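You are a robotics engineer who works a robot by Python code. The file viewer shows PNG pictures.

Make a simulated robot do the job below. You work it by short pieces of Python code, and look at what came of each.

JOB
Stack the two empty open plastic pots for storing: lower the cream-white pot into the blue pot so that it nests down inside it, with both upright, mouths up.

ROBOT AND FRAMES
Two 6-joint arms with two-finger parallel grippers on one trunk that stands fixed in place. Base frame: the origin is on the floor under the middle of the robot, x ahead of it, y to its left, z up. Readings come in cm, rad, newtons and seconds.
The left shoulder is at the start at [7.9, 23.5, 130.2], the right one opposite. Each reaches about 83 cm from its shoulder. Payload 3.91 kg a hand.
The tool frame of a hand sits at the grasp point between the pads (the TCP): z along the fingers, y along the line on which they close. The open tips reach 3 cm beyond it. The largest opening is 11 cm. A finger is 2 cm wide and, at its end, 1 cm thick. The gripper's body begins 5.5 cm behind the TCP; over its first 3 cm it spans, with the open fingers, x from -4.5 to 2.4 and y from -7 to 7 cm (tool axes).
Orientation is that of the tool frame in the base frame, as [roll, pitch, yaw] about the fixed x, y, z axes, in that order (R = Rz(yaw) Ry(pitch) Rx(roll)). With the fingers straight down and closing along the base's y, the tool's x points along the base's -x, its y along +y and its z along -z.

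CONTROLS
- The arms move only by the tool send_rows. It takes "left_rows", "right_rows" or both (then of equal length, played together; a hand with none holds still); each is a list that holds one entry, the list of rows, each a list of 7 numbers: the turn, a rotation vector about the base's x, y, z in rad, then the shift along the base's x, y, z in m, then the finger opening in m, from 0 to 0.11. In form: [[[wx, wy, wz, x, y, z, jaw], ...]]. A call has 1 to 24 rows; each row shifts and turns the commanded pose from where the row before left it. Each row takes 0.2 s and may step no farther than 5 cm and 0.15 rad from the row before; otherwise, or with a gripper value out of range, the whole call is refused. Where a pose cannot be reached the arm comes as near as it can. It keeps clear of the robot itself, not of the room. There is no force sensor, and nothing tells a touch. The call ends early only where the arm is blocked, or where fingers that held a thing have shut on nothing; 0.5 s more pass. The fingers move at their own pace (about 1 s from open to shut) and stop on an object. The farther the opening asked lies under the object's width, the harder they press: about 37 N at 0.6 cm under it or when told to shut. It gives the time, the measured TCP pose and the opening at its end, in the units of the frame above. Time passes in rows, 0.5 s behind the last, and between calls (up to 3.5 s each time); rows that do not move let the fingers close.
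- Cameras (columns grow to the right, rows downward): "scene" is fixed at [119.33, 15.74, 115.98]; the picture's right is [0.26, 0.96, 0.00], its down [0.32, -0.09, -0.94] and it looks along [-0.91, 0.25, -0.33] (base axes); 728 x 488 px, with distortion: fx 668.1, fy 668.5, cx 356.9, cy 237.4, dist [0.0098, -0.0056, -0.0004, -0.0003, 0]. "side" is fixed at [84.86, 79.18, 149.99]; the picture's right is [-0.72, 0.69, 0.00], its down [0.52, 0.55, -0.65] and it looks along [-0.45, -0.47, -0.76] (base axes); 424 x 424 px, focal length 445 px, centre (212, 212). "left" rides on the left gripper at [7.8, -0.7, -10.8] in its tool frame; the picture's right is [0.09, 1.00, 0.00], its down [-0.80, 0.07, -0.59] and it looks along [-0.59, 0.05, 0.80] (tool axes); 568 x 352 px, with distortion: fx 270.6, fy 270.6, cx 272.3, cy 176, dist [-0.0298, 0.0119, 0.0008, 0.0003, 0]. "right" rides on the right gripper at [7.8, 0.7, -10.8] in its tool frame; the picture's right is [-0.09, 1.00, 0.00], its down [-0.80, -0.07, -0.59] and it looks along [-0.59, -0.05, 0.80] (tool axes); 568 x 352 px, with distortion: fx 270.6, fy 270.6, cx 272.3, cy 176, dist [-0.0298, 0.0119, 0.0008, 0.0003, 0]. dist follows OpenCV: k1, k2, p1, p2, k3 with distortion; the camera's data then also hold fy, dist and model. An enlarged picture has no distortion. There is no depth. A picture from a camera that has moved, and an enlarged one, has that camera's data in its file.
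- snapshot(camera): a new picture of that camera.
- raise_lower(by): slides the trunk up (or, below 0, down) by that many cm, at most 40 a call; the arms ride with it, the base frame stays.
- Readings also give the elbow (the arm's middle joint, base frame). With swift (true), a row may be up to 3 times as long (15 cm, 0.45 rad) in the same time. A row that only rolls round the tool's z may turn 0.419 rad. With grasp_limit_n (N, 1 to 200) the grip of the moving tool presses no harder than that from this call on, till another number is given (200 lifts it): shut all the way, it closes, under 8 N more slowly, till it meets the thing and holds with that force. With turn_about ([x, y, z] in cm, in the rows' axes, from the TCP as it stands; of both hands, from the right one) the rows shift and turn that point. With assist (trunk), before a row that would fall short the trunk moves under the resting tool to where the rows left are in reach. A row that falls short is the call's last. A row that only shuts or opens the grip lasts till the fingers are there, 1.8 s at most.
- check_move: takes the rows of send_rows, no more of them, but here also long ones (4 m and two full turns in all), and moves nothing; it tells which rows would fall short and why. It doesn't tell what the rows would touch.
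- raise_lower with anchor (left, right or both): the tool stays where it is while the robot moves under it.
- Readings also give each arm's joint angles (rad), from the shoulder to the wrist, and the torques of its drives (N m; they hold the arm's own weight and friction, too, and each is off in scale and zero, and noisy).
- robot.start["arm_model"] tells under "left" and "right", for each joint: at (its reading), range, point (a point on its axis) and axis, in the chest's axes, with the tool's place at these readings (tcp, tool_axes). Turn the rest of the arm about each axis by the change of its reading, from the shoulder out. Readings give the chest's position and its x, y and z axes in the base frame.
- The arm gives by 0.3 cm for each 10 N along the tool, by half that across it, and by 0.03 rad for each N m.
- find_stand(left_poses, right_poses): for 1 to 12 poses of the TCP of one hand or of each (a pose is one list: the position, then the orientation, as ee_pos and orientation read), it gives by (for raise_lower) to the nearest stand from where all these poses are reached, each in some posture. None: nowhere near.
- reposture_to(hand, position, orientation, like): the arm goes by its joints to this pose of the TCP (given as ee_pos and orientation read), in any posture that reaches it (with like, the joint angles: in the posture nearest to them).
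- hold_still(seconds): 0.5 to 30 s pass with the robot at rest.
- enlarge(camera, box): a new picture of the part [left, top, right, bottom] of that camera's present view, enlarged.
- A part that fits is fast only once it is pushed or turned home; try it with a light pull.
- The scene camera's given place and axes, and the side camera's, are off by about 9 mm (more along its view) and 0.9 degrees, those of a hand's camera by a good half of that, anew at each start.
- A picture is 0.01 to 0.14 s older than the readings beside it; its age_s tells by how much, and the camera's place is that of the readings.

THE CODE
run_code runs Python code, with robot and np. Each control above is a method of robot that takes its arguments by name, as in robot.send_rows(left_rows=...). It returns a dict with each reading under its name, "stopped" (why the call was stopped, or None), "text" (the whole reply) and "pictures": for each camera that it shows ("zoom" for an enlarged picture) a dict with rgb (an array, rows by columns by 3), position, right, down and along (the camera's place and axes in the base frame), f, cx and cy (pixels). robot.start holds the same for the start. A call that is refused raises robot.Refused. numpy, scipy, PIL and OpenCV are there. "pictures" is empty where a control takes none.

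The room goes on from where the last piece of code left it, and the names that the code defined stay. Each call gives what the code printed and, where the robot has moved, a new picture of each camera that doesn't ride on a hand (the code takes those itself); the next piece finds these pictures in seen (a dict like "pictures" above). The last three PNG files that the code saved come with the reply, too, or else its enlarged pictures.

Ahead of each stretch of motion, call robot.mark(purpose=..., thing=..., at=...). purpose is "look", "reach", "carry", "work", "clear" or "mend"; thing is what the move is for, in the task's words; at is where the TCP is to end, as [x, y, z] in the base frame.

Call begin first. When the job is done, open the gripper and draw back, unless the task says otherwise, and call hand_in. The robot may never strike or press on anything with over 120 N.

Request:
begin()

```text
The code runs in /workdir/runs/start0.
t: 0.0
left_ee_pos: [32.02, 38.63, 102.69]
left_orientation: [-3.139, 0.0, -3.139]
left_opening: 10.99
left_joint angles: [-0.044, 1.11, 0.0, 2.337, 1.196, -1.85, 0.693]
left_joint torques: [4.77, 11.21, -0.07, 2.36, -0.07, -0.02, 0.15]
left_elbow: [8.98, 54.8, 114.86]
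right_ee_pos: [59.17, 9.77, 108.21]
right_orientation: [-3.14, -0.003, 3.14]
right_opening: 11.01
right_joint angles: [1.155, -0.394, 0.0, 0.927, -0.04, -2.016, 0.564]
right_joint torques: [15.63, -1.68, 0.11, 5.52, -0.03, -0.09, -0.02]
right_elbow: [36.11, -5.18, 116.81]
trunk travel left (down, up): [-79.7, 14.3]
chest position: [0.42, 0.44, 130.18]
chest axes: [[1.0, 0.0004, -0.0036], [-0.0004, 1.0, -0.0027], [0.0036, 0.0027, 1.0]]
at 0 s; pictures: scene, side
```

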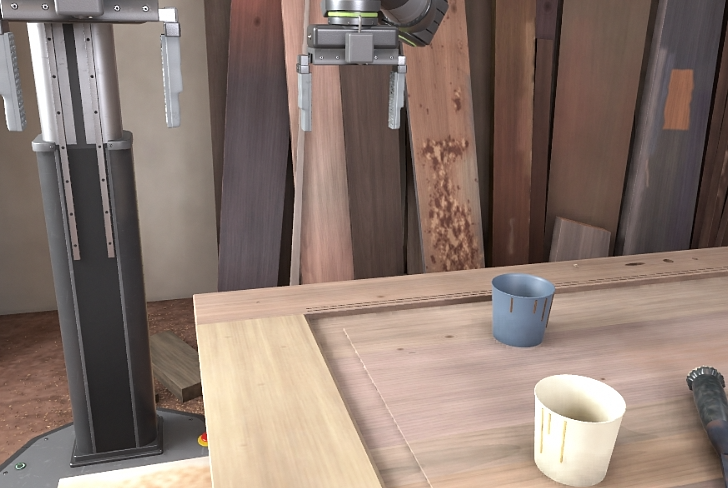

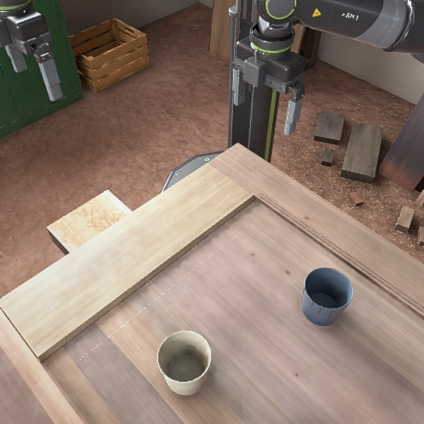

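```python
from PIL import Image
print(robot.start.keys())
for k,v in robot.start['pictures'].items():
    print(k,{a:b for a,b in v.items() if a!='rgb'})
print(robot.start['arm_model'])
Z={}
def zoom(cam,box,name):
    r=robot.enlarge(camera=cam,box=box)
    p=r['pictures']['zoom']; Z[name]=p
    Image.fromarray(np.asarray(p['rgb']).astype(np.uint8)).save(name+'.png')
    print(name,p['rgb'].shape,{a:b for a,b in p.items() if a!='rgb'})
zoom('scene',[515,360,645,488],'sc_w')
zoom('scene',[473,260,573,360],'sc_b')
r=robot.snapshot(camera='left'); L0=r['pictures']['left']; Image.fromarray(L0['rgb']).save('l0.png'); print({a:b for a,b in L0.items() if a!='rgb'})
```

```text
dict_keys(['stopped', 'text', 't', 'left_ee_pos', 'left_orientation', 'left_opening', 'left_joint angles', 'left_joint torques', 'left_elbow', 'right_ee_pos', 'right_orientation', 'right_opening', 'right_joint angles', 'right_joint torques', 'right_elbow', 'trunk travel left (down, up)', 'chest position', 'chest axes', 'pictures', 'arm_model'])
scene {'position': array([119.33,  15.74, 115.98]), 'right': array([0.2625, 0.9649, 0.    ]), 'down': array([ 0.3228, -0.0878, -0.9424]), 'along': array([-0.9093,  0.2474, -0.3345]), 'f': 668.1, 'cx': 356.9, 'cy': 237.4, 'fy': 668.5, 'dist': array([ 0.0098, -0.0056, -0.0004, -0.0003,  0.    ]), 'model': 'radial', 'age_s': 0.086}
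right {'position': array([ 51.55,  10.43, 119.17]), 'right': array([ 0.0863,  0.9963, -0.0027]), 'down': array([ 0.8021, -0.0679,  0.5933]), 'along': array([ 0.591 , -0.0534, -0.8049]), 'f': 270.6, 'cx': 272.3, 'cy': 176.0, 'fy': 270.6, 'dist': array([-0.0298,  0.0119,  0.0008,  0.0003,  0.    ]), 'model': 'radial', 'age_s': 0.1}
left {'position': array([ 24.26,  38.18, 113.44]), 'right': array([-0.0896,  0.996 , -0.001 ]), 'down': array([0.8016, 0.0729, 0.5934]), 'along': array([ 0.5911,  0.0523, -0.8049]), 'f': 270.6, 'cx': 272.3, 'cy': 176.0, 'fy': 270.6, 'dist': array([-0.0298,  0.0119,  0.0008,  0.0003,  0.    ]), 'model': 'radial', 'age_s': 0.107}
side {'position': array([ 84.86,  79.18, 149.99]), 'right': array([-0.7242,  0.6896,  0.    ]), 'down': array([ 0.5248,  0.5511, -0.6488]), 'along': array([-0.4474, -0.4698, -0.761 ]), 'f': 445.3, 'cx': 212.0, 'cy': 212.0, 'age_s': 0.082}
{'left': {'at': [-0.04433, 1.11055, 0.0, 2.33752, 1.1959, -1.85005, 0.69272], 'range': [[-1.15192, 2.96706], [-0.40143, 2.56563], [0.0, 0.0], [0.03491, 2.51327], [-2.86234, 2.86234], [-2.00713, 2.00713], [-3.00197, 3.00197]], 'point': [[7.53, 16.15, 0.09], [7.45, 23.15, 0.11], [7.17, 32.57, -4.52], [8.5, 54.56, -15.41], [16.7, 50.17, -13.52], [31.26, 38.05, -8.04], [31.3, 38.08, -13.54]], 'axis': [[0.0009, -0.9682, -0.25], [0.9992, 0.0111, -0.0392], [0.0, 0.0, 0.0], [-0.0303, -0.4419, -0.8966], [-0.7385, 0.6144, -0.2778], [-0.6379, -0.7701, -0.0074], [-0.0065, -0.0042, 1.0]], 'slides': [False, False, False, False, False, False, False], 'tcp': [31.38, 38.13, -27.04], 'tool_axes': [[-1.0, -0.001, -0.0065], [-0.001, 1.0, 0.0042], [0.0065, 0.0042, -1.0]]}, 'right': {'at': [1.15628, -0.3941, 0.0, 0.92677, -0.04049, -2.01533, 0.56461], 'range': [[-1.15192, 2.96706], [-0.40143, 2.56563], [0.0,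 0.0], [0.03491, 2.51327], [-2.86234, 2.86234], [-2.00713, 2.00713], [-3.00197, 3.00197]], 'point': [[7.53, -16.85, 0.0], [9.11, -23.6, 0.99], [16.81, -18.31, -3.8], [35.59, -5.53, -13.21], [43.33, -0.53, -10.96], [58.32, 8.96, -2.35], [58.35, 8.99, -7.85]], 'axis': [[-0.0009, -0.9696, 0.2448], [-0.3996, -0.224, -0.8889], [0.0, 0.0, 0.0], [0.5498, -0.8345, -0.0368], [0.76, 0.4814, 0.4367], [0.5353, -0.8447, -0.0004], [0.006, 0.0043, -1.0]], 'slides': [False, False, False, False, False, False, False], 'tcp': [58.43, 9.05, -21.35], 'tool_axes': [[-1.0, -0.0003, -0.006], [-0.0003, 1.0, 0.0043], [0.006, 0.0043, -1.0]]}}
sc_w (485, 728, 3) {'position': array([119.33,  15.74, 115.98]), 'right': array([0.2625, 0.9649, 0.    ]), 'down': array([ 0.3228, -0.0878, -0.9424]), 'along': array([-0.9093,  0.2474, -0.3345]), 'f': 2537.6, 'cx': -482.6, 'cy': -464.9, 'age_s': 0.086}
sc_b (485, 728, 3) {'position': array([119.33,  15.74, 115.98]), 'right': array([0.2625, 0.9649, 0.    ]), 'down': array([ 0.3228, -0.0878, -0.9424]), 'along': array([-0.9093,  0.2474, -0.3345]), 'f': 3245.4, 'cx': -442.5, 'cy': -110.0, 'age_s': 0.086}
{'position': array([ 24.26,  38.18, 113.44]), 'right': array([-0.0896,  0.996 , -0.001 ]), 'down': array([0.8016, 0.0729, 0.5934]), 'along': array([ 0.5911,  0.0523, -0.8049]), 'f': 270.6, 'cx': 272.3, 'cy': 176.0, 'fy': 270.6, 'dist': array([-0.0298,  0.0119,  0.0008,  0.0003,  0.    ]), 'model': 'radial', 'age_s': 0.107}
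at 0 s; pictures: sc_w.png, sc_b.png, l0.png
```

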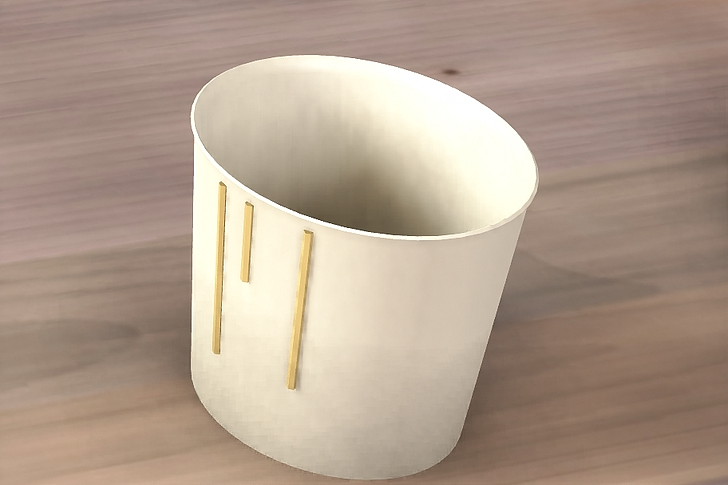

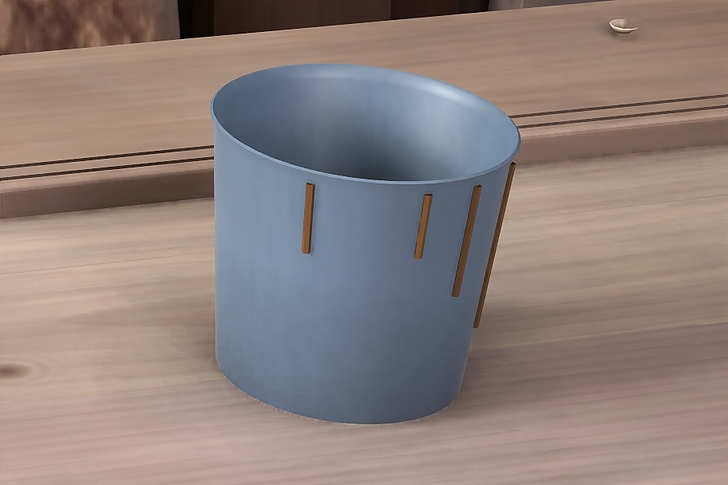

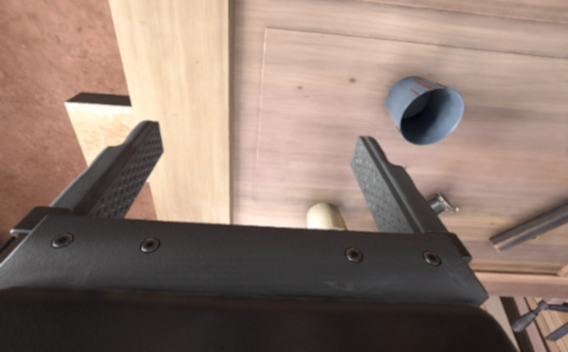

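```python
zoom('side',[145,323,225,403],'si_w')
zoom('side',[288,256,368,336],'si_b')
zoom('left',[370,65,480,155],'l_b')
```

```text
si_w (424, 424, 3) {'position': array([ 84.86,  79.18, 149.99]), 'right': array([-0.7242,  0.6896,  0.    ]), 'down': array([ 0.5248,  0.5511, -0.6488]), 'along': array([-0.4474, -0.4698, -0.761 ]), 'f': 2360.1, 'cx': 355.1, 'cy': -588.3, 'age_s': 0.082}
si_b (424, 424, 3) {'position': array([ 84.86,  79.18, 149.99]), 'right': array([-0.7242,  0.6896,  0.    ]), 'down': array([ 0.5248,  0.5511, -0.6488]), 'along': array([-0.4474, -0.4698, -0.761 ]), 'f': 2360.1, 'cx': -402.8, 'cy': -233.2, 'age_s': 0.082}
l_b (351, 568, 3) {'position': array([ 24.26,  38.18, 113.44]), 'right': array([-0.0896,  0.996 , -0.001 ]), 'down': array([0.8016, 0.0729, 0.5934]), 'along': array([ 0.5911,  0.0523, -0.8049]), 'f': 1033.2, 'cx': -306.3, 'cy': 431.6, 'age_s': 0.107}
at 0 s; pictures: si_w.png, si_b.png, l_b.png
```

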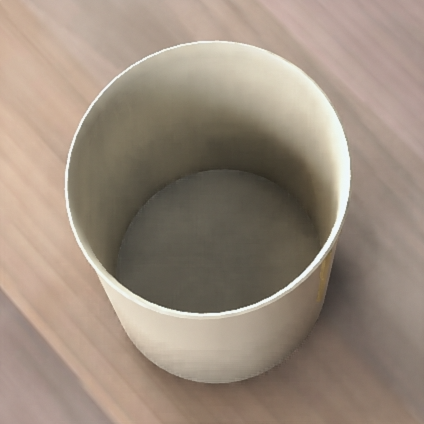

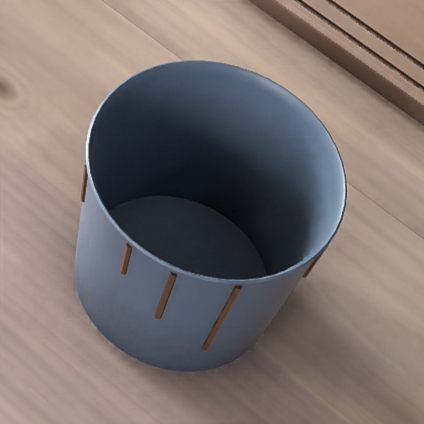

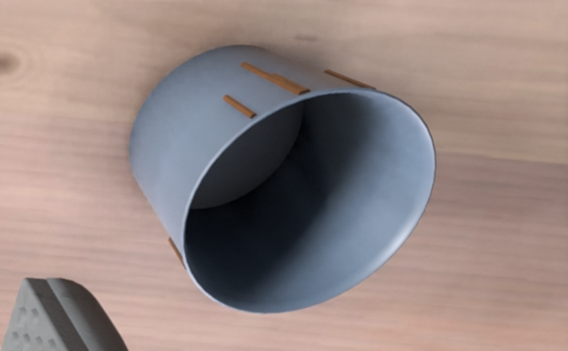

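```python
r=robot.snapshot(camera='right'); R0=r['pictures']['right']; Image.fromarray(R0['rgb']).save('r0.png')
```

```text
at 0 s; pictures: r0.png
```

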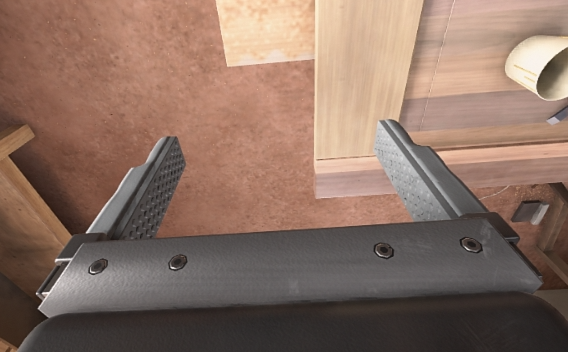

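```python
import cv2
from scipy.optimize import least_squares
zoom('right',[488,20,568,110],'r_w')
def proj(p,X):
    X=np.atleast_2d(X)-p['position']
    x=X@p['right'];y=X@p['down'];z=X@p['along']
    x=x/z;y=y/z
    if 'dist' in p:
        k1,k2,p1,p2,k3=p['dist']; r2=x*x+y*y; s=1+k1*r2+k2*r2*r2
        x,y=x*s+2*p1*x*y+p2*(r2+2*x*x), y*s+p1*(r2+2*y*y)+2*p2*x*y
    return np.c_[p['f']*x+p['cx'],p.get('fy',p['f'])*y+p['cy']]
def circ(c,r,n=720):
    a=np.linspace(0,2*np.pi,n,endpoint=False)
    return np.c_[c[0]+r*np.cos(a),c[1]+r*np.sin(a),np.full(n,c[2])]
def cres(p,pts,c,r):
    uv=proj(p,circ(c,r)); pts=np.array(pts,float)
    d=np.linalg.norm(pts[:,None]-uv[None],axis=2); i=d.argmin(1)
    t=uv[(i+1)%len(uv)]-uv[i-1]; t/=np.linalg.norm(t,axis=1)[:,None]
    e=pts-uv[i]
    return e[:,0]*t[:,1]-e[:,1]*t[:,0]
rimW={'sc_w':[(191,115),(205,84),(250,62),(310,55),(380,63),(450,86),(510,127),(538,178),(522,212),(480,232),(420,240),(350,232),(280,210),(225,174),(200,144)],
 'si_w':[(65,187),(78,125),(120,73),(170,47),(215,41),(270,52),(320,90),(345,140),(350,180),(338,235),(305,283),(255,311),(205,318),(150,308),(103,276),(75,230)]}
baseW={'sc_w':[(195,394),(220,427),(270,458),(330,476),(380,479),(425,471),(452,450)],'si_w':[(135,343),(170,373),(218,383),(265,373),(300,345)]}
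rimB={'sc_b':[(210,106),(225,83),(270,67),(320,64),(390,70),(460,88),(505,113),(521,141),(505,164),(460,180),(410,184),(340,178),(280,162),(235,139)],
 'si_b':[(86,152),(98,110),(135,75),(195,60),(255,72),(305,103),(337,148),(347,190),(337,232),(305,266),(240,284),(180,274),(130,242),(97,198)],
 'l_b':[(183,245),(192,195),(225,146),(275,109),(345,89),(395,96),(425,125),(436,165),(425,210),(390,258),(335,297),(270,313),(220,303),(192,277)]}
baseB={'sc_b':[(220,369),(250,397),(300,416),(360,424),(420,418),(452,403)],'si_b':[(80,303),(103,337),(145,364),(190,371),(235,361)],'l_b':[(130,140),(145,100),(185,62),(240,45)]}
for nm,rim,base,c0 in (('W',rimW,baseW,[62,53,80,5]),('B',rimB,baseB,[35,65,80,5])):
    f=lambda q:np.concatenate([cres(Z[k],v,q[:3],q[3]) for k,v in rim.items()])
    s=least_squares(f,c0); print(nm,'rim',s.x,np.std(s.fun)); q=s.x
    for k,v in rim.items():
        s=least_squares(lambda u:cres(Z[k],v,[u[0],u[1],q[2]],u[2]),[q[0],q[1],q[3]]); print('  ',k,s.x,np.std(s.fun))
        u=s.x
        s=least_squares(lambda w:cres(Z[k],base[k],[u[0],u[1],w[0]],w[1]),[q[2]-9,4]); print('     base',s.x,np.std(s.fun))
```

```text
r_w (351, 568, 3) {'position': array([ 51.55,  10.43, 119.17]), 'right': array([ 0.0863,  0.9963, -0.0027]), 'down': array([ 0.8021, -0.0679,  0.5933]), 'along': array([ 0.591 , -0.0534, -0.8049]), 'f': 1030.3, 'cx': -581.7, 'cy': 606.7, 'age_s': 0.1}
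W rim [67.31192682 53.97942005 76.88275608  4.54667163] 1.5413825257168572
   sc_w [67.30524165 53.96911329  4.5291539 ] 1.540385055753686
     base [68.637462    3.76663076] 2.5544760403424016
   si_w [67.32032561 53.98484821  4.55851848] 1.3683630409074437
     base [68.16570472  3.6556759 ] 0.5012844059157269
B rim [38.70997887 62.85640561 76.59911928  4.57011917] 2.3451015711528993
   sc_b [38.79640594 62.91079869  4.54352427] 2.013329427772273
     base [68.35738507  3.80661592] 1.4610834915986592
   si_b [38.70629272 62.73095814  4.58270815] 0.3953571913469407
     base [68.3212806   3.79864418] 0.6673694020854481
   l_b [38.65320453 62.92021422  4.56582727] 0.5910007211979926
     base [67.94505259  3.64375763] 0.7895201368950068
at 0 s; pictures: r_w.png
```

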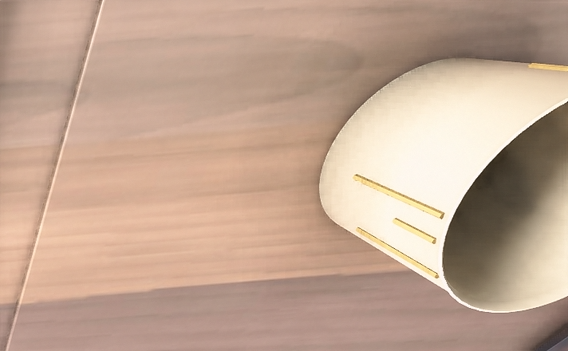

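```python
from scipy.spatial.transform import Rotation as Rot
zoom('scene',[520,362,641,443],'sc_w2')
zoom('scene',[290,55,411,136],'sc_f')
zoom('side',[222,62,312,152],'si_f')
def toolR(az,lean):
    # fingers down, leaning outward (tips away from the robot) by lean, at azimuth az
    R0=np.array([[-1,0,0],[0,1,0],[0,0,-1.]])
    return Rot.from_euler('z',az).as_matrix()@Rot.from_euler('y',-lean).as_matrix()@R0
W=np.array([67.31,53.98,76.8]);B=np.array([38.7,62.86,76.6])
for lean in (5,10,15,20,25):
    R=toolR(np.radians(28),np.radians(lean)); e=list(Rot.from_matrix(R).as_euler('xyz'))
    g=W-2*R[:,2]; b=B+[0,0,2]-2*R[:,2]
    poses=[list(g)+e,list(g+[0,0,11])+e,list(b)+e,list(b+[0,0,10])+e]
    print(lean,R[:,2].round(2),robot.find_stand(left_poses=poses)['text'])
```

```text
sc_w2 (485, 728, 3) {'position': array([119.33,  15.74, 115.98]), 'right': array([0.2625, 0.9649, 0.    ]), 'down': array([ 0.3228, -0.0878, -0.9424]), 'along': array([-0.9093,  0.2474, -0.3345]), 'f': 4005.9, 'cx': -975.4, 'cy': -745.8, 'age_s': 0.086}
sc_f (485, 728, 3) {'position': array([119.33,  15.74, 115.98]), 'right': array([0.2625, 0.9649, 0.    ]), 'down': array([ 0.3228, -0.0878, -0.9424]), 'along': array([-0.9093,  0.2474, -0.3345]), 'f': 4010.1, 'cx': 402.4, 'cy': 1092.9, 'age_s': 0.086}
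si_f (424, 424, 3) {'position': array([ 84.86,  79.18, 149.99]), 'right': array([-0.7242,  0.6896,  0.    ]), 'down': array([ 0.5248,  0.5511, -0.6488]), 'along': array([-0.4474, -0.4698, -0.761 ]), 'f': 2097.9, 'cx': -47.1, 'cy': 706.7, 'age_s': 0.082}
5 [ 0.08  0.04 -1.  ] by: None
10 [ 0.15  0.08 -0.98] by: None
15 [ 0.23  0.12 -0.97] by: None
20 [ 0.3   0.16 -0.94] by: None
25 [ 0.37  0.2  -0.91] by: None
at 0 s; pictures: scene, side, sc_w2.png, sc_f.png, si_f.png
```

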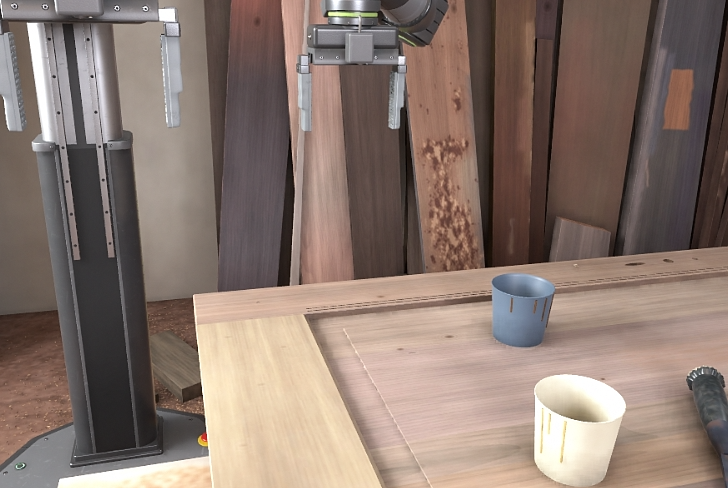

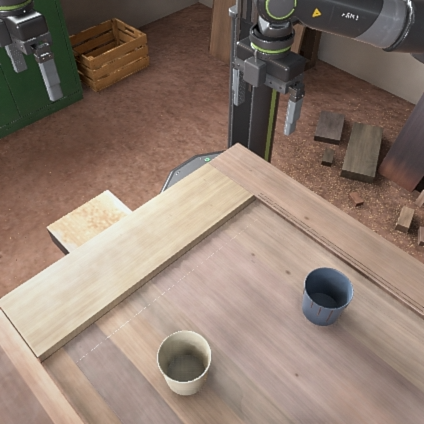

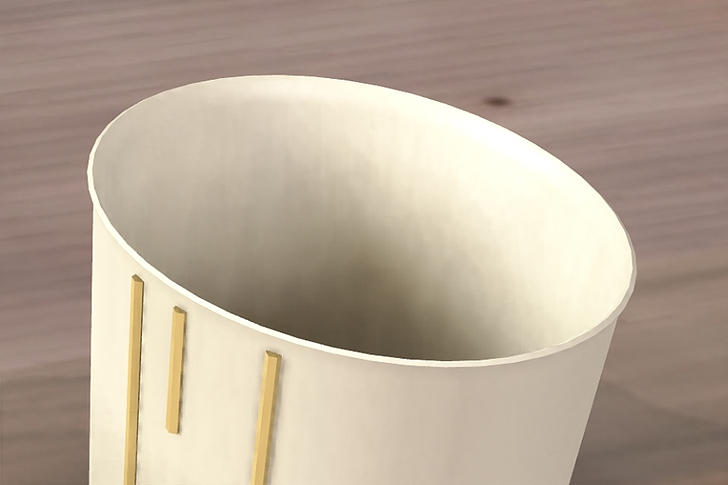

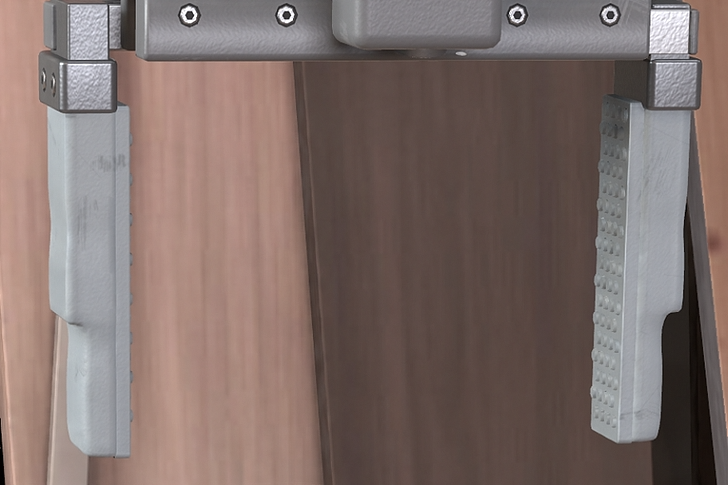

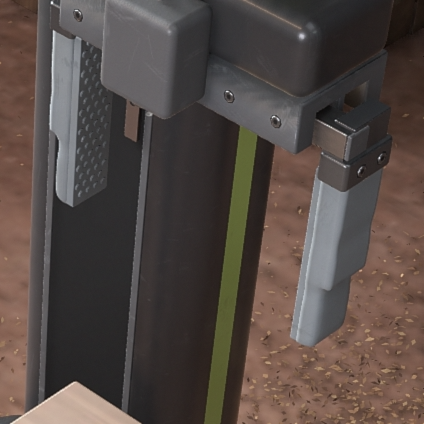

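```python
M=robot.start['arm_model']['left']
CP=np.array(robot.start['chest position']);CA=np.array(robot.start['chest axes']).T
def fk(q,dz=0):
    R=np.eye(3);t=np.zeros(3);pts=[]
    for i in range(7):
        a=np.array(M['axis'][i]);p=np.array(M['point'][i])
        pts.append(CP+[0,0,dz]+CA@(R@p+t))
        if np.linalg.norm(a)==0: continue
        Ri=Rot.from_rotvec(a/np.linalg.norm(a)*(q[i]-M['at'][i])).as_matrix()
        t=t+R@(p-Ri@p);R=R@Ri
    return CP+[0,0,dz]+CA@(R@np.array(M['tcp'])+t), CA@R@np.array(M['tool_axes']).T, np.array(pts)
idx=[0,1,3,4,5,6]; rg=np.array(M['range'])[idx]
def ik(p,R,dz,q0):
    def f(u):
        q=np.zeros(7);q[idx]=u;P,Q,_=fk(q,dz)
        return np.r_[P-p,20*Rot.from_matrix(Q@R.T).as_rotvec()]
    s=least_squares(f,np.clip(np.array(q0)[idx],rg[:,0]+1e-3,rg[:,1]-1e-3),bounds=(rg[:,0],rg[:,1]))
    q=np.zeros(7);q[idx]=s.x
    return q,np.linalg.norm(s.fun)
np.set_printoptions(precision=3,suppress=True,linewidth=150)
print(fk(M['at'])[0])
for lean in (10,15,20,25,30,35):
    R=toolR(np.radians(28),np.radians(lean)); e=[float(x) for x in Rot.from_matrix(R).as_euler('xyz')]
    g=W-2*R[:,2]; b=B+[0,0,2]-2*R[:,2]
    ps=[g,g+[0,0,11],b,b+[0,0,10]]
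    print(lean,[robot.find_stand(left_poses=[[float(x) for x in p]+e])['text'] for p in ps])
    for dz in (-15,-25):
        for p in ps:
            q,er=ik(p,R,dz,[0.8,0.8,0,1.2,0.8,-1.5,0.5]); print('    ',dz,q,round(er,2))
```

```text
[ 31.687  38.51  102.924]
10 ['by: None', 'by: None', 'by: -10.0', 'by: 0.0']
     -15 [ 1.078  0.621  0.     0.123  0.414 -1.154  0.033] 0.32
     -15 [ 1.01   0.7    0.     0.606  0.445 -1.574  0.15 ] 0.0
     -15 [-0.134  1.251  0.     1.518  1.189 -1.264  0.42 ] 0.0
     -15 [-0.274  1.624  0.     1.619  1.535 -1.148  0.498] 0.0
     -25 [ 1.004  0.694  0.     0.588  0.444 -1.549  0.146] 0.0
     -25 [ 1.14   0.755  0.     0.666  0.43  -1.766  0.152] 0.0
     -25 [-0.274  1.624  0.     1.619  1.535 -1.148  0.498] 0.0
     -25 [-0.242  1.871  0.     1.544  1.815 -1.247  0.422] 1.87
15 ['by: None', 'by: None', 'by: -10.0', 'by: 0.0']
     -15 [ 0.887  0.625  0.     0.503  0.436 -1.253  0.141] 0.0
     -15 [ 0.91   0.71   0.     0.792  0.469 -1.565  0.211] 0.0
     -15 [-0.213  1.283  0.     1.581  1.164 -1.133  0.484] 0.0
     -15 [-0.576  1.87   0.     1.672  1.691 -0.754  0.55 ] 0.04
     -25 [ 0.902  0.703  0.     0.778  0.467 -1.543  0.209] 0.0
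     -25 [ 1.045  0.769  0.     0.844  0.469 -1.757  0.211] 0.0
     -25 [-0.576  1.87   0.     1.672  1.691 -0.754  0.55 ] 0.04
     -25 [-0.247  1.87   0.     1.573  1.765 -1.196  0.468] 3.07
20 ['by: -30.0', 'by: -20.0', 'by: -10.0', 'by: 0.0']
     -15 [ 0.78   0.627  0.     0.697  0.434 -1.245  0.208] 0.0
     -15 [ 0.83   0.717  0.     0.933  0.476 -1.532  0.263] 0.0
     -15 [-0.287  1.309  0.     1.636  1.113 -1.005  0.557] 0.0
     -15 [-0.6    1.87   0.     1.706  1.575 -0.679  0.657] 0.94
     -25 [ 0.821  0.709  0.     0.92   0.473 -1.509  0.261] 0.0
     -25 [ 0.967  0.782  0.     0.984  0.491 -1.726  0.262] 0.0
     -25 [-0.6    1.87   0.     1.706  1.575 -0.679  0.657] 0.94
     -25 [-0.254  1.87   0.     1.608  1.7   -1.144  0.529] 4.22
25 ['by: -30.0', 'by: -20.0', 'by: -10.0', 'by: 0.0']
     -15 [ 0.7    0.626  0.     0.831  0.418 -1.205  0.261] 0.0
     -15 [ 0.76   0.723  0.     1.047  0.471 -1.483  0.309] 0.0
     -15 [-0.355  1.325  0.     1.684  1.033 -0.888  0.645] 0.0
     -15 [-0.631  1.87   0.     1.746  1.409 -0.603  0.815] 1.71
     -25 [ 0.75   0.714  0.     1.035  0.466 -1.461  0.307] 0.0
     -25 [ 0.897  0.793  0.     1.102  0.501 -1.681  0.309] 0.0
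     -25 [-0.631  1.87   0.     1.746  1.409 -0.603  0.815] 1.71
     -25 [-0.266  1.87   0.     1.653  1.615 -1.089  0.612] 5.32
30 ['by: -30.0', 'by: -20.0', 'by: -10.0', 'by: 0.0']
     -15 [ 0.632  0.623  0.     0.933  0.39  -1.15   0.309] 0.0
     -15 [ 0.697  0.726  0.     1.143  0.453 -1.425  0.352] 0.0
     -15 [-0.413  1.33   0.     1.724  0.92  -0.784  0.749] 0.0
     -15 [-0.672  1.87   0.     1.793  1.164 -0.535  1.049] 2.31
     -25 [ 0.687  0.717  0.     1.131  0.448 -1.403  0.35 ] 0.0
     -25 [ 0.833  0.803  0.     1.203  0.499 -1.626  0.353] 0.0
     -25 [-0.672  1.87   0.     1.793  1.164 -0.535  1.049] 2.31
     -25 [-0.283  1.87   0.     1.71   1.498 -1.034  0.73 ] 6.33
35 ['by: -30.0', 'by: -20.0', 'by: -10.0', 'by: 0.0']
     -15 [ 0.573  0.618  0.     1.013  0.352 -1.083  0.355] 0.0
     -15 [ 0.638  0.726  0.     1.223  0.425 -1.359  0.393] 0.0
     -15 [-0.462  1.322  0.     1.756  0.775 -0.7    0.868] 0.0
     -15 [-0.726  1.87   0.     1.842  0.822 -0.493  1.375] 2.67
     -25 [ 0.629  0.717  0.     1.211  0.418 -1.337  0.391] 0.0
     -25 [ 0.772  0.811  0.     1.291  0.486 -1.564  0.394] 0.0
     -25 [-0.726  1.87   0.     1.842  0.822 -0.493  1.375] 2.67
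     -25 [-0.311  1.87   0.     1.784  1.329 -0.983  0.9  ] 7.21
at 0 s; pictures: scene, side
```

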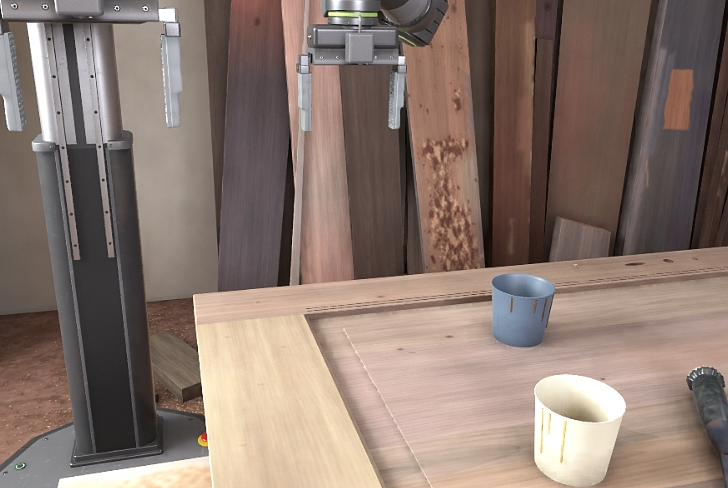

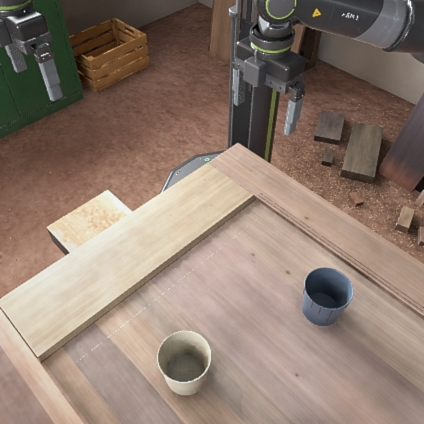

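```python
for lean in (20,25):
  for dz in (-11,-13,-15):
    R=toolR(np.radians(28),np.radians(lean)); g=W-1.8*R[:,2]
    q,er=ik(g,R,dz,[0.8,0.8,0,1.2,0.8,-1.5,0.5]); print(lean,dz,'grasp',q,round(er,2))
    for az in (45,60,75):
        R=toolR(np.radians(az),np.radians(lean))
        for h in (12,2):
            b=B+[0,0,h]-1.8*R[:,2]
            q,er=ik(b,R,dz,[0.,1.2,0,1.6,1,-1.2,0.5]); print('      az',az,h,q,round(er,2),fk(q,dz)[2][3])
```

```text
20 -11 grasp [ 0.816  0.591  0.     0.498  0.424 -1.085  0.156] 0.0
      az 45 12 [-0.313  1.496  0.     1.739  1.153 -1.075  0.998] 0.0 [  5.864  58.486 116.594]
      az 45 2 [-0.189  1.122  0.     1.587  0.864 -1.148  0.83 ] 0.0 [  5.343  55.107 104.069]
      az 60 12 [-0.21   1.41   0.     1.743  1.048 -1.271  1.246] 0.0 [  6.612  58.154 113.529]
      az 60 2 [-0.135  1.078  0.     1.589  0.767 -1.278  1.094] 0.0 [  6.508  54.432 102.605]
      az 75 12 [-0.108  1.325  0.     1.724  0.967 -1.46   1.461] 0.0 [  7.933  57.566 110.593]
      az 75 2 [-0.071  1.033  0.     1.567  0.695 -1.409  1.328] 0.0 [  8.042  53.671 101.209]
20 -13 grasp [ 0.794  0.608  0.     0.603  0.427 -1.167  0.184] 0.0
      az 45 12 [-0.372  1.611  0.     1.756  1.239 -1.005  1.032] 0.0 [  6.511  58.586 118.481]
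      az 45 2 [-0.206  1.184  0.     1.626  0.912 -1.154  0.865] 0.0 [  5.27   55.982 104.058]
      az 60 12 [-0.238  1.497  0.     1.761  1.12  -1.238  1.274] 0.0 [  6.836  58.518 114.511]
      az 60 2 [-0.147  1.135  0.     1.628  0.815 -1.291  1.125] 0.0 [  6.42   55.33  102.402]
      az 75 12 [-0.119  1.395  0.     1.743  1.031 -1.451  1.485] 0.0 [  7.997  58.076 110.946]
      az 75 2 [-0.079  1.086  0.     1.607  0.743 -1.43   1.355] 0.0 [  7.944  54.568 100.802]
20 -15 grasp [ 0.784  0.625  0.     0.683  0.433 -1.236  0.204] 0.0
      az 45 12 [-0.551  1.843  0.     1.763  1.397 -0.79   1.089] 0.0 [  9.128  57.526 123.722]
      az 45 2 [-0.225  1.251  0.     1.66   0.963 -1.151  0.899] 0.0 [  5.271  56.789 104.255]
      az 60 12 [-0.283  1.601  0.     1.775  1.203 -1.182  1.303] 0.0 [  7.24   58.617 116.073]
      az 60 2 [-0.159  1.197  0.     1.663  0.867 -1.299  1.157] 0.0 [  6.387  56.173 102.37 ]
      az 75 12 [-0.133  1.469  0.     1.758  1.099 -1.432  1.506] 0.0 [  8.086  58.443 111.511]
      az 75 2 [-0.086  1.141  0.     1.642  0.794 -1.446  1.383] 0.0 [  7.89   55.423 100.53 ]
25 -11 grasp [ 0.718  0.589  0.     0.67   0.404 -1.065  0.222] 0.0
      az 45 12 [-0.381  1.524  0.     1.797  1.04  -0.987  1.119] 0.0 [  5.337  58.52  117.674]
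      az 45 2 [-0.234  1.115  0.     1.639  0.762 -1.083  0.908] 0.0 [  4.211  54.961 103.986]
      az 60 12 [-0.247  1.408  0.     1.802  0.933 -1.244  1.331] 0.0 [  6.023  58.129 113.531]
      az 60 2 [-0.166  1.059  0.     1.641  0.653 -1.249  1.158] 0.0 [  5.629  54.093 102.079]
      az 75 12 [-0.122  1.301  0.     1.778  0.849 -1.476  1.513] 0.0 [  7.599  57.349 109.781]
      az 75 2 [-0.088  1.003  0.     1.615  0.574 -1.411  1.372] 0.0 [  7.522  53.118 100.319]
25 -13 grasp [ 0.707  0.607  0.     0.751  0.41  -1.134  0.242] 0.0
      az 45 12 [-0.466  1.669  0.     1.814  1.123 -0.886  1.183] 0.0 [  6.558  58.456 120.473]
      az 45 2 [-0.253  1.18   0.     1.679  0.808 -1.088  0.946] 0.0 [  4.193  55.893 104.084]
      az 60 12 [-0.279  1.504  0.     1.822  1.006 -1.206  1.37 ] 0.0 [  6.367  58.523 114.793]
      az 60 2 [-0.178  1.118  0.     1.681  0.701 -1.265  1.191] 0.0 [  5.581  55.054 101.922]
      az 75 12 [-0.131  1.373  0.     1.798  0.914 -1.468  1.54 ] 0.0 [  7.702  57.932 110.202]
      az 75 2 [-0.095  1.056  0.     1.655  0.622 -1.436  1.399] 0.0 [ 7.458 54.072 99.903]
25 -15 grasp [ 0.703  0.625  0.     0.818  0.417 -1.197  0.258] 0.0
      az 45 12 [-0.603  1.87   0.     1.813  1.227 -0.728  1.268] 0.47 [  9.564  57.316 124.409]
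      az 45 2 [-0.275  1.251  0.     1.715  0.857 -1.084  0.986] 0.0 [  4.265  56.757 104.425]
      az 60 12 [-0.334  1.623  0.     1.836  1.09  -1.135  1.415] 0.0 [  7.     58.584 116.859]
      az 60 2 [-0.191  1.182  0.     1.718  0.752 -1.274  1.225] 0.0 [  5.595  55.964 101.957]
      az 75 12 [-0.145  1.45   0.     1.815  0.984 -1.45   1.567] 0.0 [  7.831  58.368 110.861]
      az 75 2 [-0.101  1.112  0.     1.692  0.674 -1.455  1.427] 0.0 [ 7.441 54.99  99.631]
at 0 s; pictures: none, as the robot has not moved
```

```python
LEAN=np.radians(20)
Rg=toolR(np.radians(28),LEAN)
G=W-1.8*Rg[:,2]
PRE=G+np.array([0,0,4.5])-1.0*np.array([np.cos(np.radians(28)),np.sin(np.radians(28)),0])
def pose(r): return np.array(r['left_ee_pos'],float),Rot.from_euler('xyz',r['left_orientation']).as_matrix()
def ease(n):
    t=np.arange(n+1)/n; return 0.5-0.5*np.cos(np.pi*t)
def mkrows(P,Rs,jaw):
    rows=[]
    for i in range(1,len(P)):
        w=Rot.from_matrix(Rs[i]@Rs[i-1].T).as_rotvec()
        j=jaw[i-1] if hasattr(jaw,'__len__') else jaw
        rows.append([float(x) for x in np.r_[w,(P[i]-P[i-1])/100,j]])
    return [rows]
def bez(C,s):
    C=[np.array(c,float) for c in C]
    while len(C)>1: C=[(1-s)*a+s*b for a,b in zip(C[:-1],C[1:])]
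    return C[0]
def path(C,Ra,Rb,n):
    w=Rot.from_matrix(Rb@Ra.T).as_rotvec(); S=ease(n)
    u=np.linspace(0,1,400); Q=np.array([bez(C,x) for x in u]); L=np.r_[0,np.cumsum(np.linalg.norm(np.diff(Q,axis=0),axis=1))]
    U=np.interp(S*L[-1],L,u)
    return [bez(C,x) for x in U],[Rot.from_rotvec(w*s).as_matrix()@Ra for s in S]
robot.mark(purpose='reach',thing='cream-white pot',at=[float(x) for x in G])
r=robot.raise_lower(by=-13); print(r['text'])
p0,Ra=pose(r)
P,Rs=path([p0,0.3*p0+0.7*PRE+[0,0,4],PRE],Ra,Rg,15)
rows=mkrows(P,Rs,0.11)
print(np.array(P)); print(robot.check_move(left_rows=rows)['text'])
```

```text
t: 2.2
left_ee_pos: [32.01, 38.73, 89.9]
left_orientation: [-3.139, -0.002, -3.139]
left_opening: 10.99
left_joint angles: [-0.044, 1.114, 0.0, 2.337, 1.199, -1.848, 0.693]
left_joint torques: [4.4, 10.79, -0.1, 2.06, -0.17, 0.04, 0.1]
left_elbow: [8.83, 55.18, 101.75]
right_ee_pos: [59.16, 9.6, 95.48]
right_orientation: [-3.14, -0.003, 3.14]
right_opening: 11.01
right_joint angles: [1.157, -0.393, 0.0, 0.925, -0.04, -2.016, 0.564]
right_joint torques: [15.77, -1.03, 0.22, 5.13, 0.06, 0.03, 0.06]
right_elbow: [36.27, -5.15, 104.0]
trunk travel left (down, up): [-66.7, 27.3]
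chest position: [0.43, 0.34, 117.15]
chest axes: [[1.0, 0.0, -0.0033], [0.0, 1.0, -0.0025], [0.0033, 0.0025, 1.0]]
[[32.01  38.73  89.9  ]
 [32.389 38.892 89.886]
 [33.511 39.372 89.841]
 [35.324 40.148 89.754]
 [37.75  41.186 89.608]
 [40.68  42.439 89.38 ]
 [43.983 43.852 89.049]
 [47.509 45.361 88.593]
 [51.098 46.896 87.997]
 [54.584 48.387 87.259]
 [57.805 49.765 86.398]
 [60.613 50.967 85.463]
 [62.888 51.94  84.538]
 [64.548 52.65  83.737]
 [65.55  53.079 83.187]
 [65.883 53.222 82.991]]
every row is in reach
at 2 s; pictures: scene, side
```

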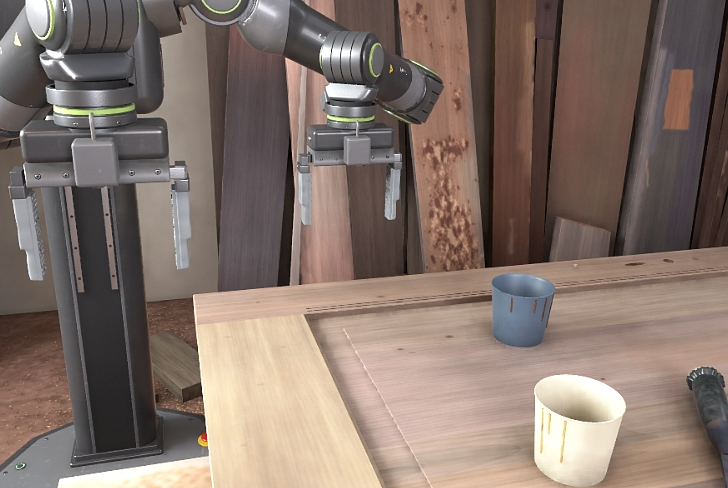

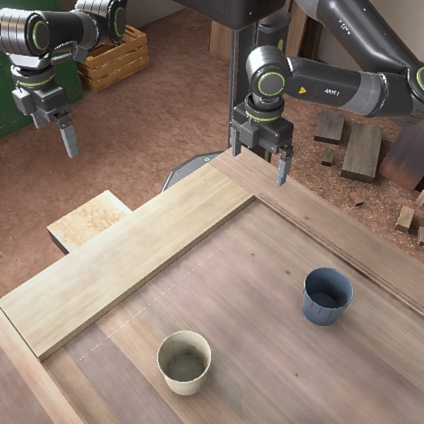

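```python
L1=robot.snapshot(camera='left')['pictures']['left']
uv=proj(L1,B-[0,0,3])[0]; print(uv)
zoom('left',[int(min(uv[0]-80,408)),int(uv[1]-60),int(min(uv[0]+80,568)),int(uv[1]+60)],'l_b1')
r=robot.send_rows(left_rows=rows); print(r['text']); r_pre=r
L2=robot.snapshot(camera='left')['pictures']['left']; Image.fromarray(L2['rgb']).resize((1136,704),Image.BICUBIC).save('l2.png')
zoom('scene',[460,300,700,488],'sc_w3')
zoom('side',[120,280,250,410],'si_w3')
```

```text
[469.551 153.679]
l_b1 (351, 568, 3) {'position': array([ 24.24,  38.12, 100.69]), 'right': array([-0.089,  0.996, -0.001]), 'down': array([0.802, 0.072, 0.593]), 'along': array([ 0.59 ,  0.052, -0.806]), 'f': 777.3, 'cx': -289.3, 'cy': 243.5, 'age_s': 0.094}
t: 6.2
left_ee_pos: [65.85, 53.07, 82.81]
left_orientation: [3.137, 0.35, -2.66]
left_opening: 10.99
left_joint angles: [0.71, 0.654, 0.0, 0.909, 0.45, -1.372, 0.269]
left_joint torques: [16.0, 10.16, -0.11, 5.28, -0.27, 0.26, 0.18]
left_elbow: [31.7, 42.31, 98.68]
right_ee_pos: [59.21, 9.63, 95.39]
right_orientation: [-3.14, -0.003, 3.14]
right_opening: 11.01
right_joint angles: [1.155, -0.396, 0.0, 0.93, -0.044, -2.018, 0.564]
right_joint torques: [15.56, -1.32, 0.14, 5.61, -0.07, -0.05, 0.06]
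right_elbow: [36.08, -5.0, 103.64]
left joints allow a turn about the tool's z of: [3.142, -2.618]
trunk travel left (down, up): [-66.7, 27.3]
chest position: [0.63, 0.27, 117.17]
chest axes: [[1.0, 0.0, -0.0049], [0.0, 1.0, -0.0026], [0.0049, 0.0026, 1.0]]
sc_w3 (485, 728, 3) {'position': array([119.33,  15.74, 115.98]), 'right': array([0.263, 0.965, 0.   ]), 'down': array([ 0.323, -0.088, -0.942]), 'along': array([-0.909,  0.247, -0.335]), 'f': 1727.7, 'cx': -212.1, 'cy': -161.9, 'age_s': 0.09}
si_w3 (424, 424, 3) {'position': array([ 84.86,  79.18, 149.99]), 'right': array([-0.724,  0.69 ,  0.   ]), 'down': array([ 0.525,  0.551, -0.649]), 'along': array([-0.447, -0.47 , -0.761]), 'f': 1452.4, 'cx': 300.1, 'cy': -221.8, 'age_s': 0.087}
at 6 s; pictures: scene, side, l2.png, sc_w3.png, si_w3.png
```

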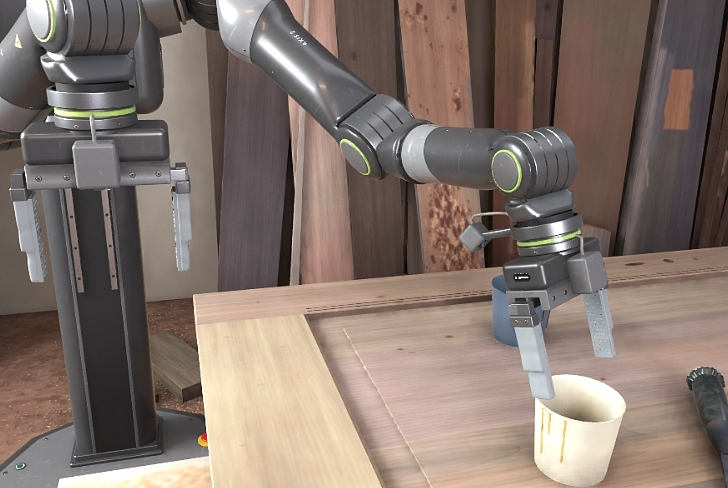

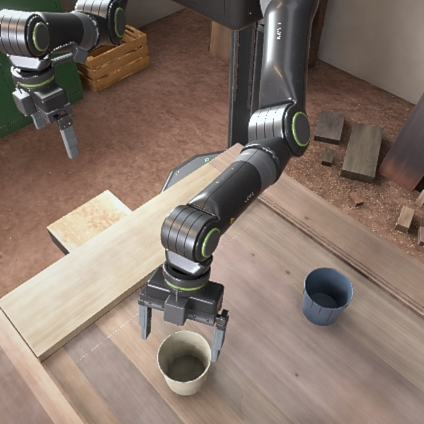

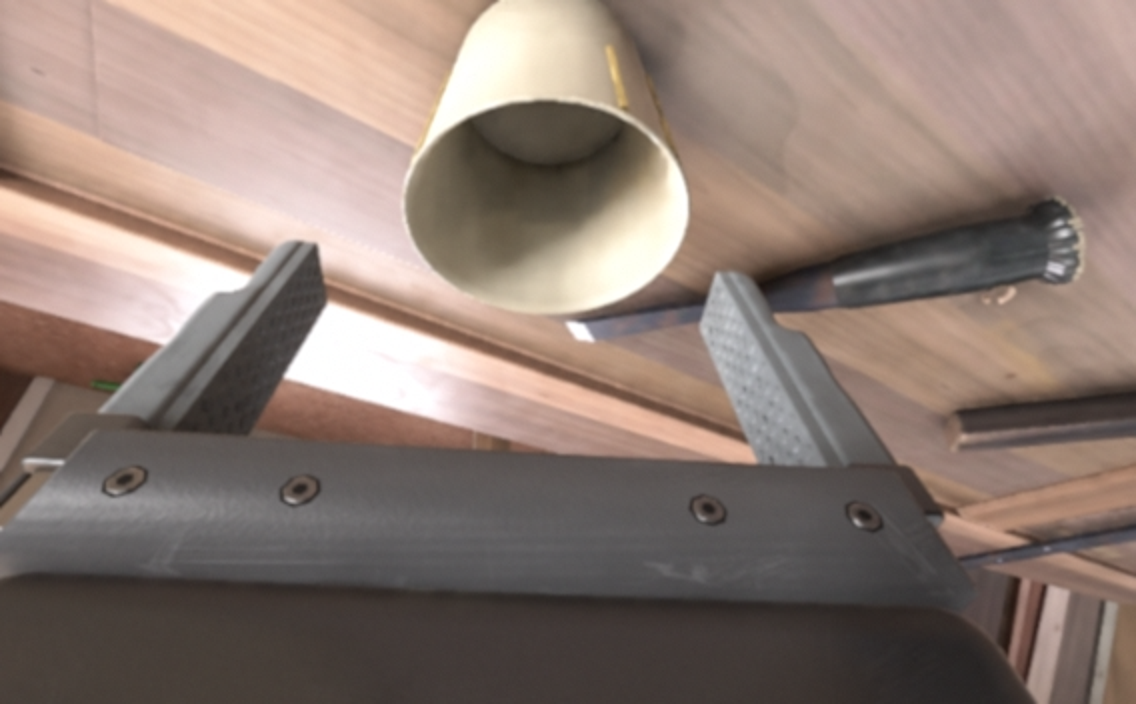

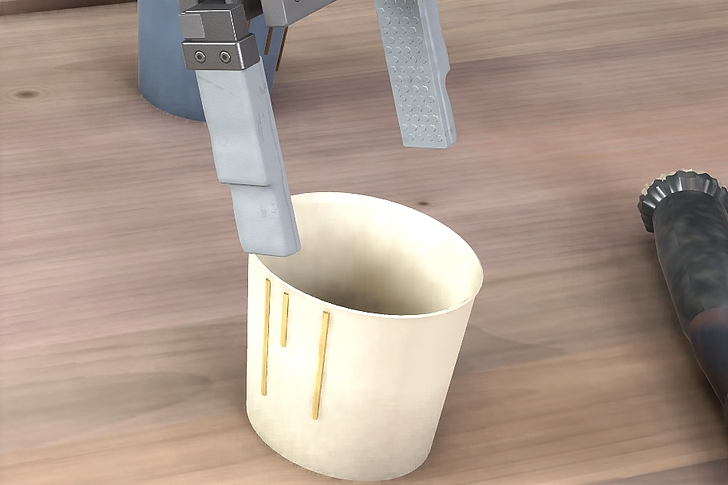

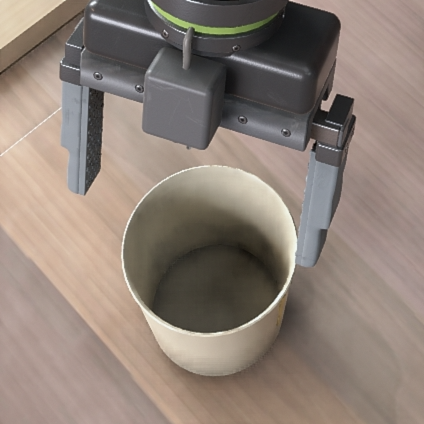

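```python
zoom('left',[130,0,400,180],'l_w2')
zoom('scene',[510,330,631,411],'sc_f2')
def overlay(name,r,circles,s=2,op=None):
    p=Z[name]; im=cv2.resize(np.ascontiguousarray(p['rgb']),None,fx=s,fy=s,interpolation=cv2.INTER_CUBIC)
    t,R=pose(r); op=op or r['left_opening']
    for sg in (-1,1):
        X=np.array([[1,sg*op/2,-3],[1,sg*op/2,3],[-1,sg*op/2,3],[-1,sg*op/2,-3]])@R.T+t
        cv2.polylines(im,[np.int32(proj(p,X)*s)],False,(255,0,0),1)
    for c,rad in circles: cv2.polylines(im,[np.int32(proj(p,circ(c,rad,90))*s)],True,(0,255,0),1)
    Image.fromarray(im).save(name+'_o.png')
for n in ('l_w2','sc_f2','si_w3'): overlay(n,r_pre,[(W,4.55)])
```

```text
l_w2 (351, 568, 3) {'position': array([56.34, 47.3 , 90.5 ]), 'right': array([-0.537,  0.843, -0.025]), 'down': array([0.453, 0.313, 0.835]), 'along': array([ 0.712,  0.437, -0.55 ]), 'f': 518.5, 'cx': 298.3, 'cy': 343.3, 'age_s': 0.112}
sc_f2 (485, 728, 3) {'position': array([119.33,  15.74, 115.98]), 'right': array([0.263, 0.965, 0.   ]), 'down': array([ 0.323, -0.088, -0.942]), 'along': array([-0.909,  0.247, -0.335]), 'f': 4010.1, 'cx': -916.8, 'cy': -555.4, 'age_s': 0.09}
at 6 s; pictures: l_w2_o.png, sc_f2_o.png, si_w3_o.png
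```

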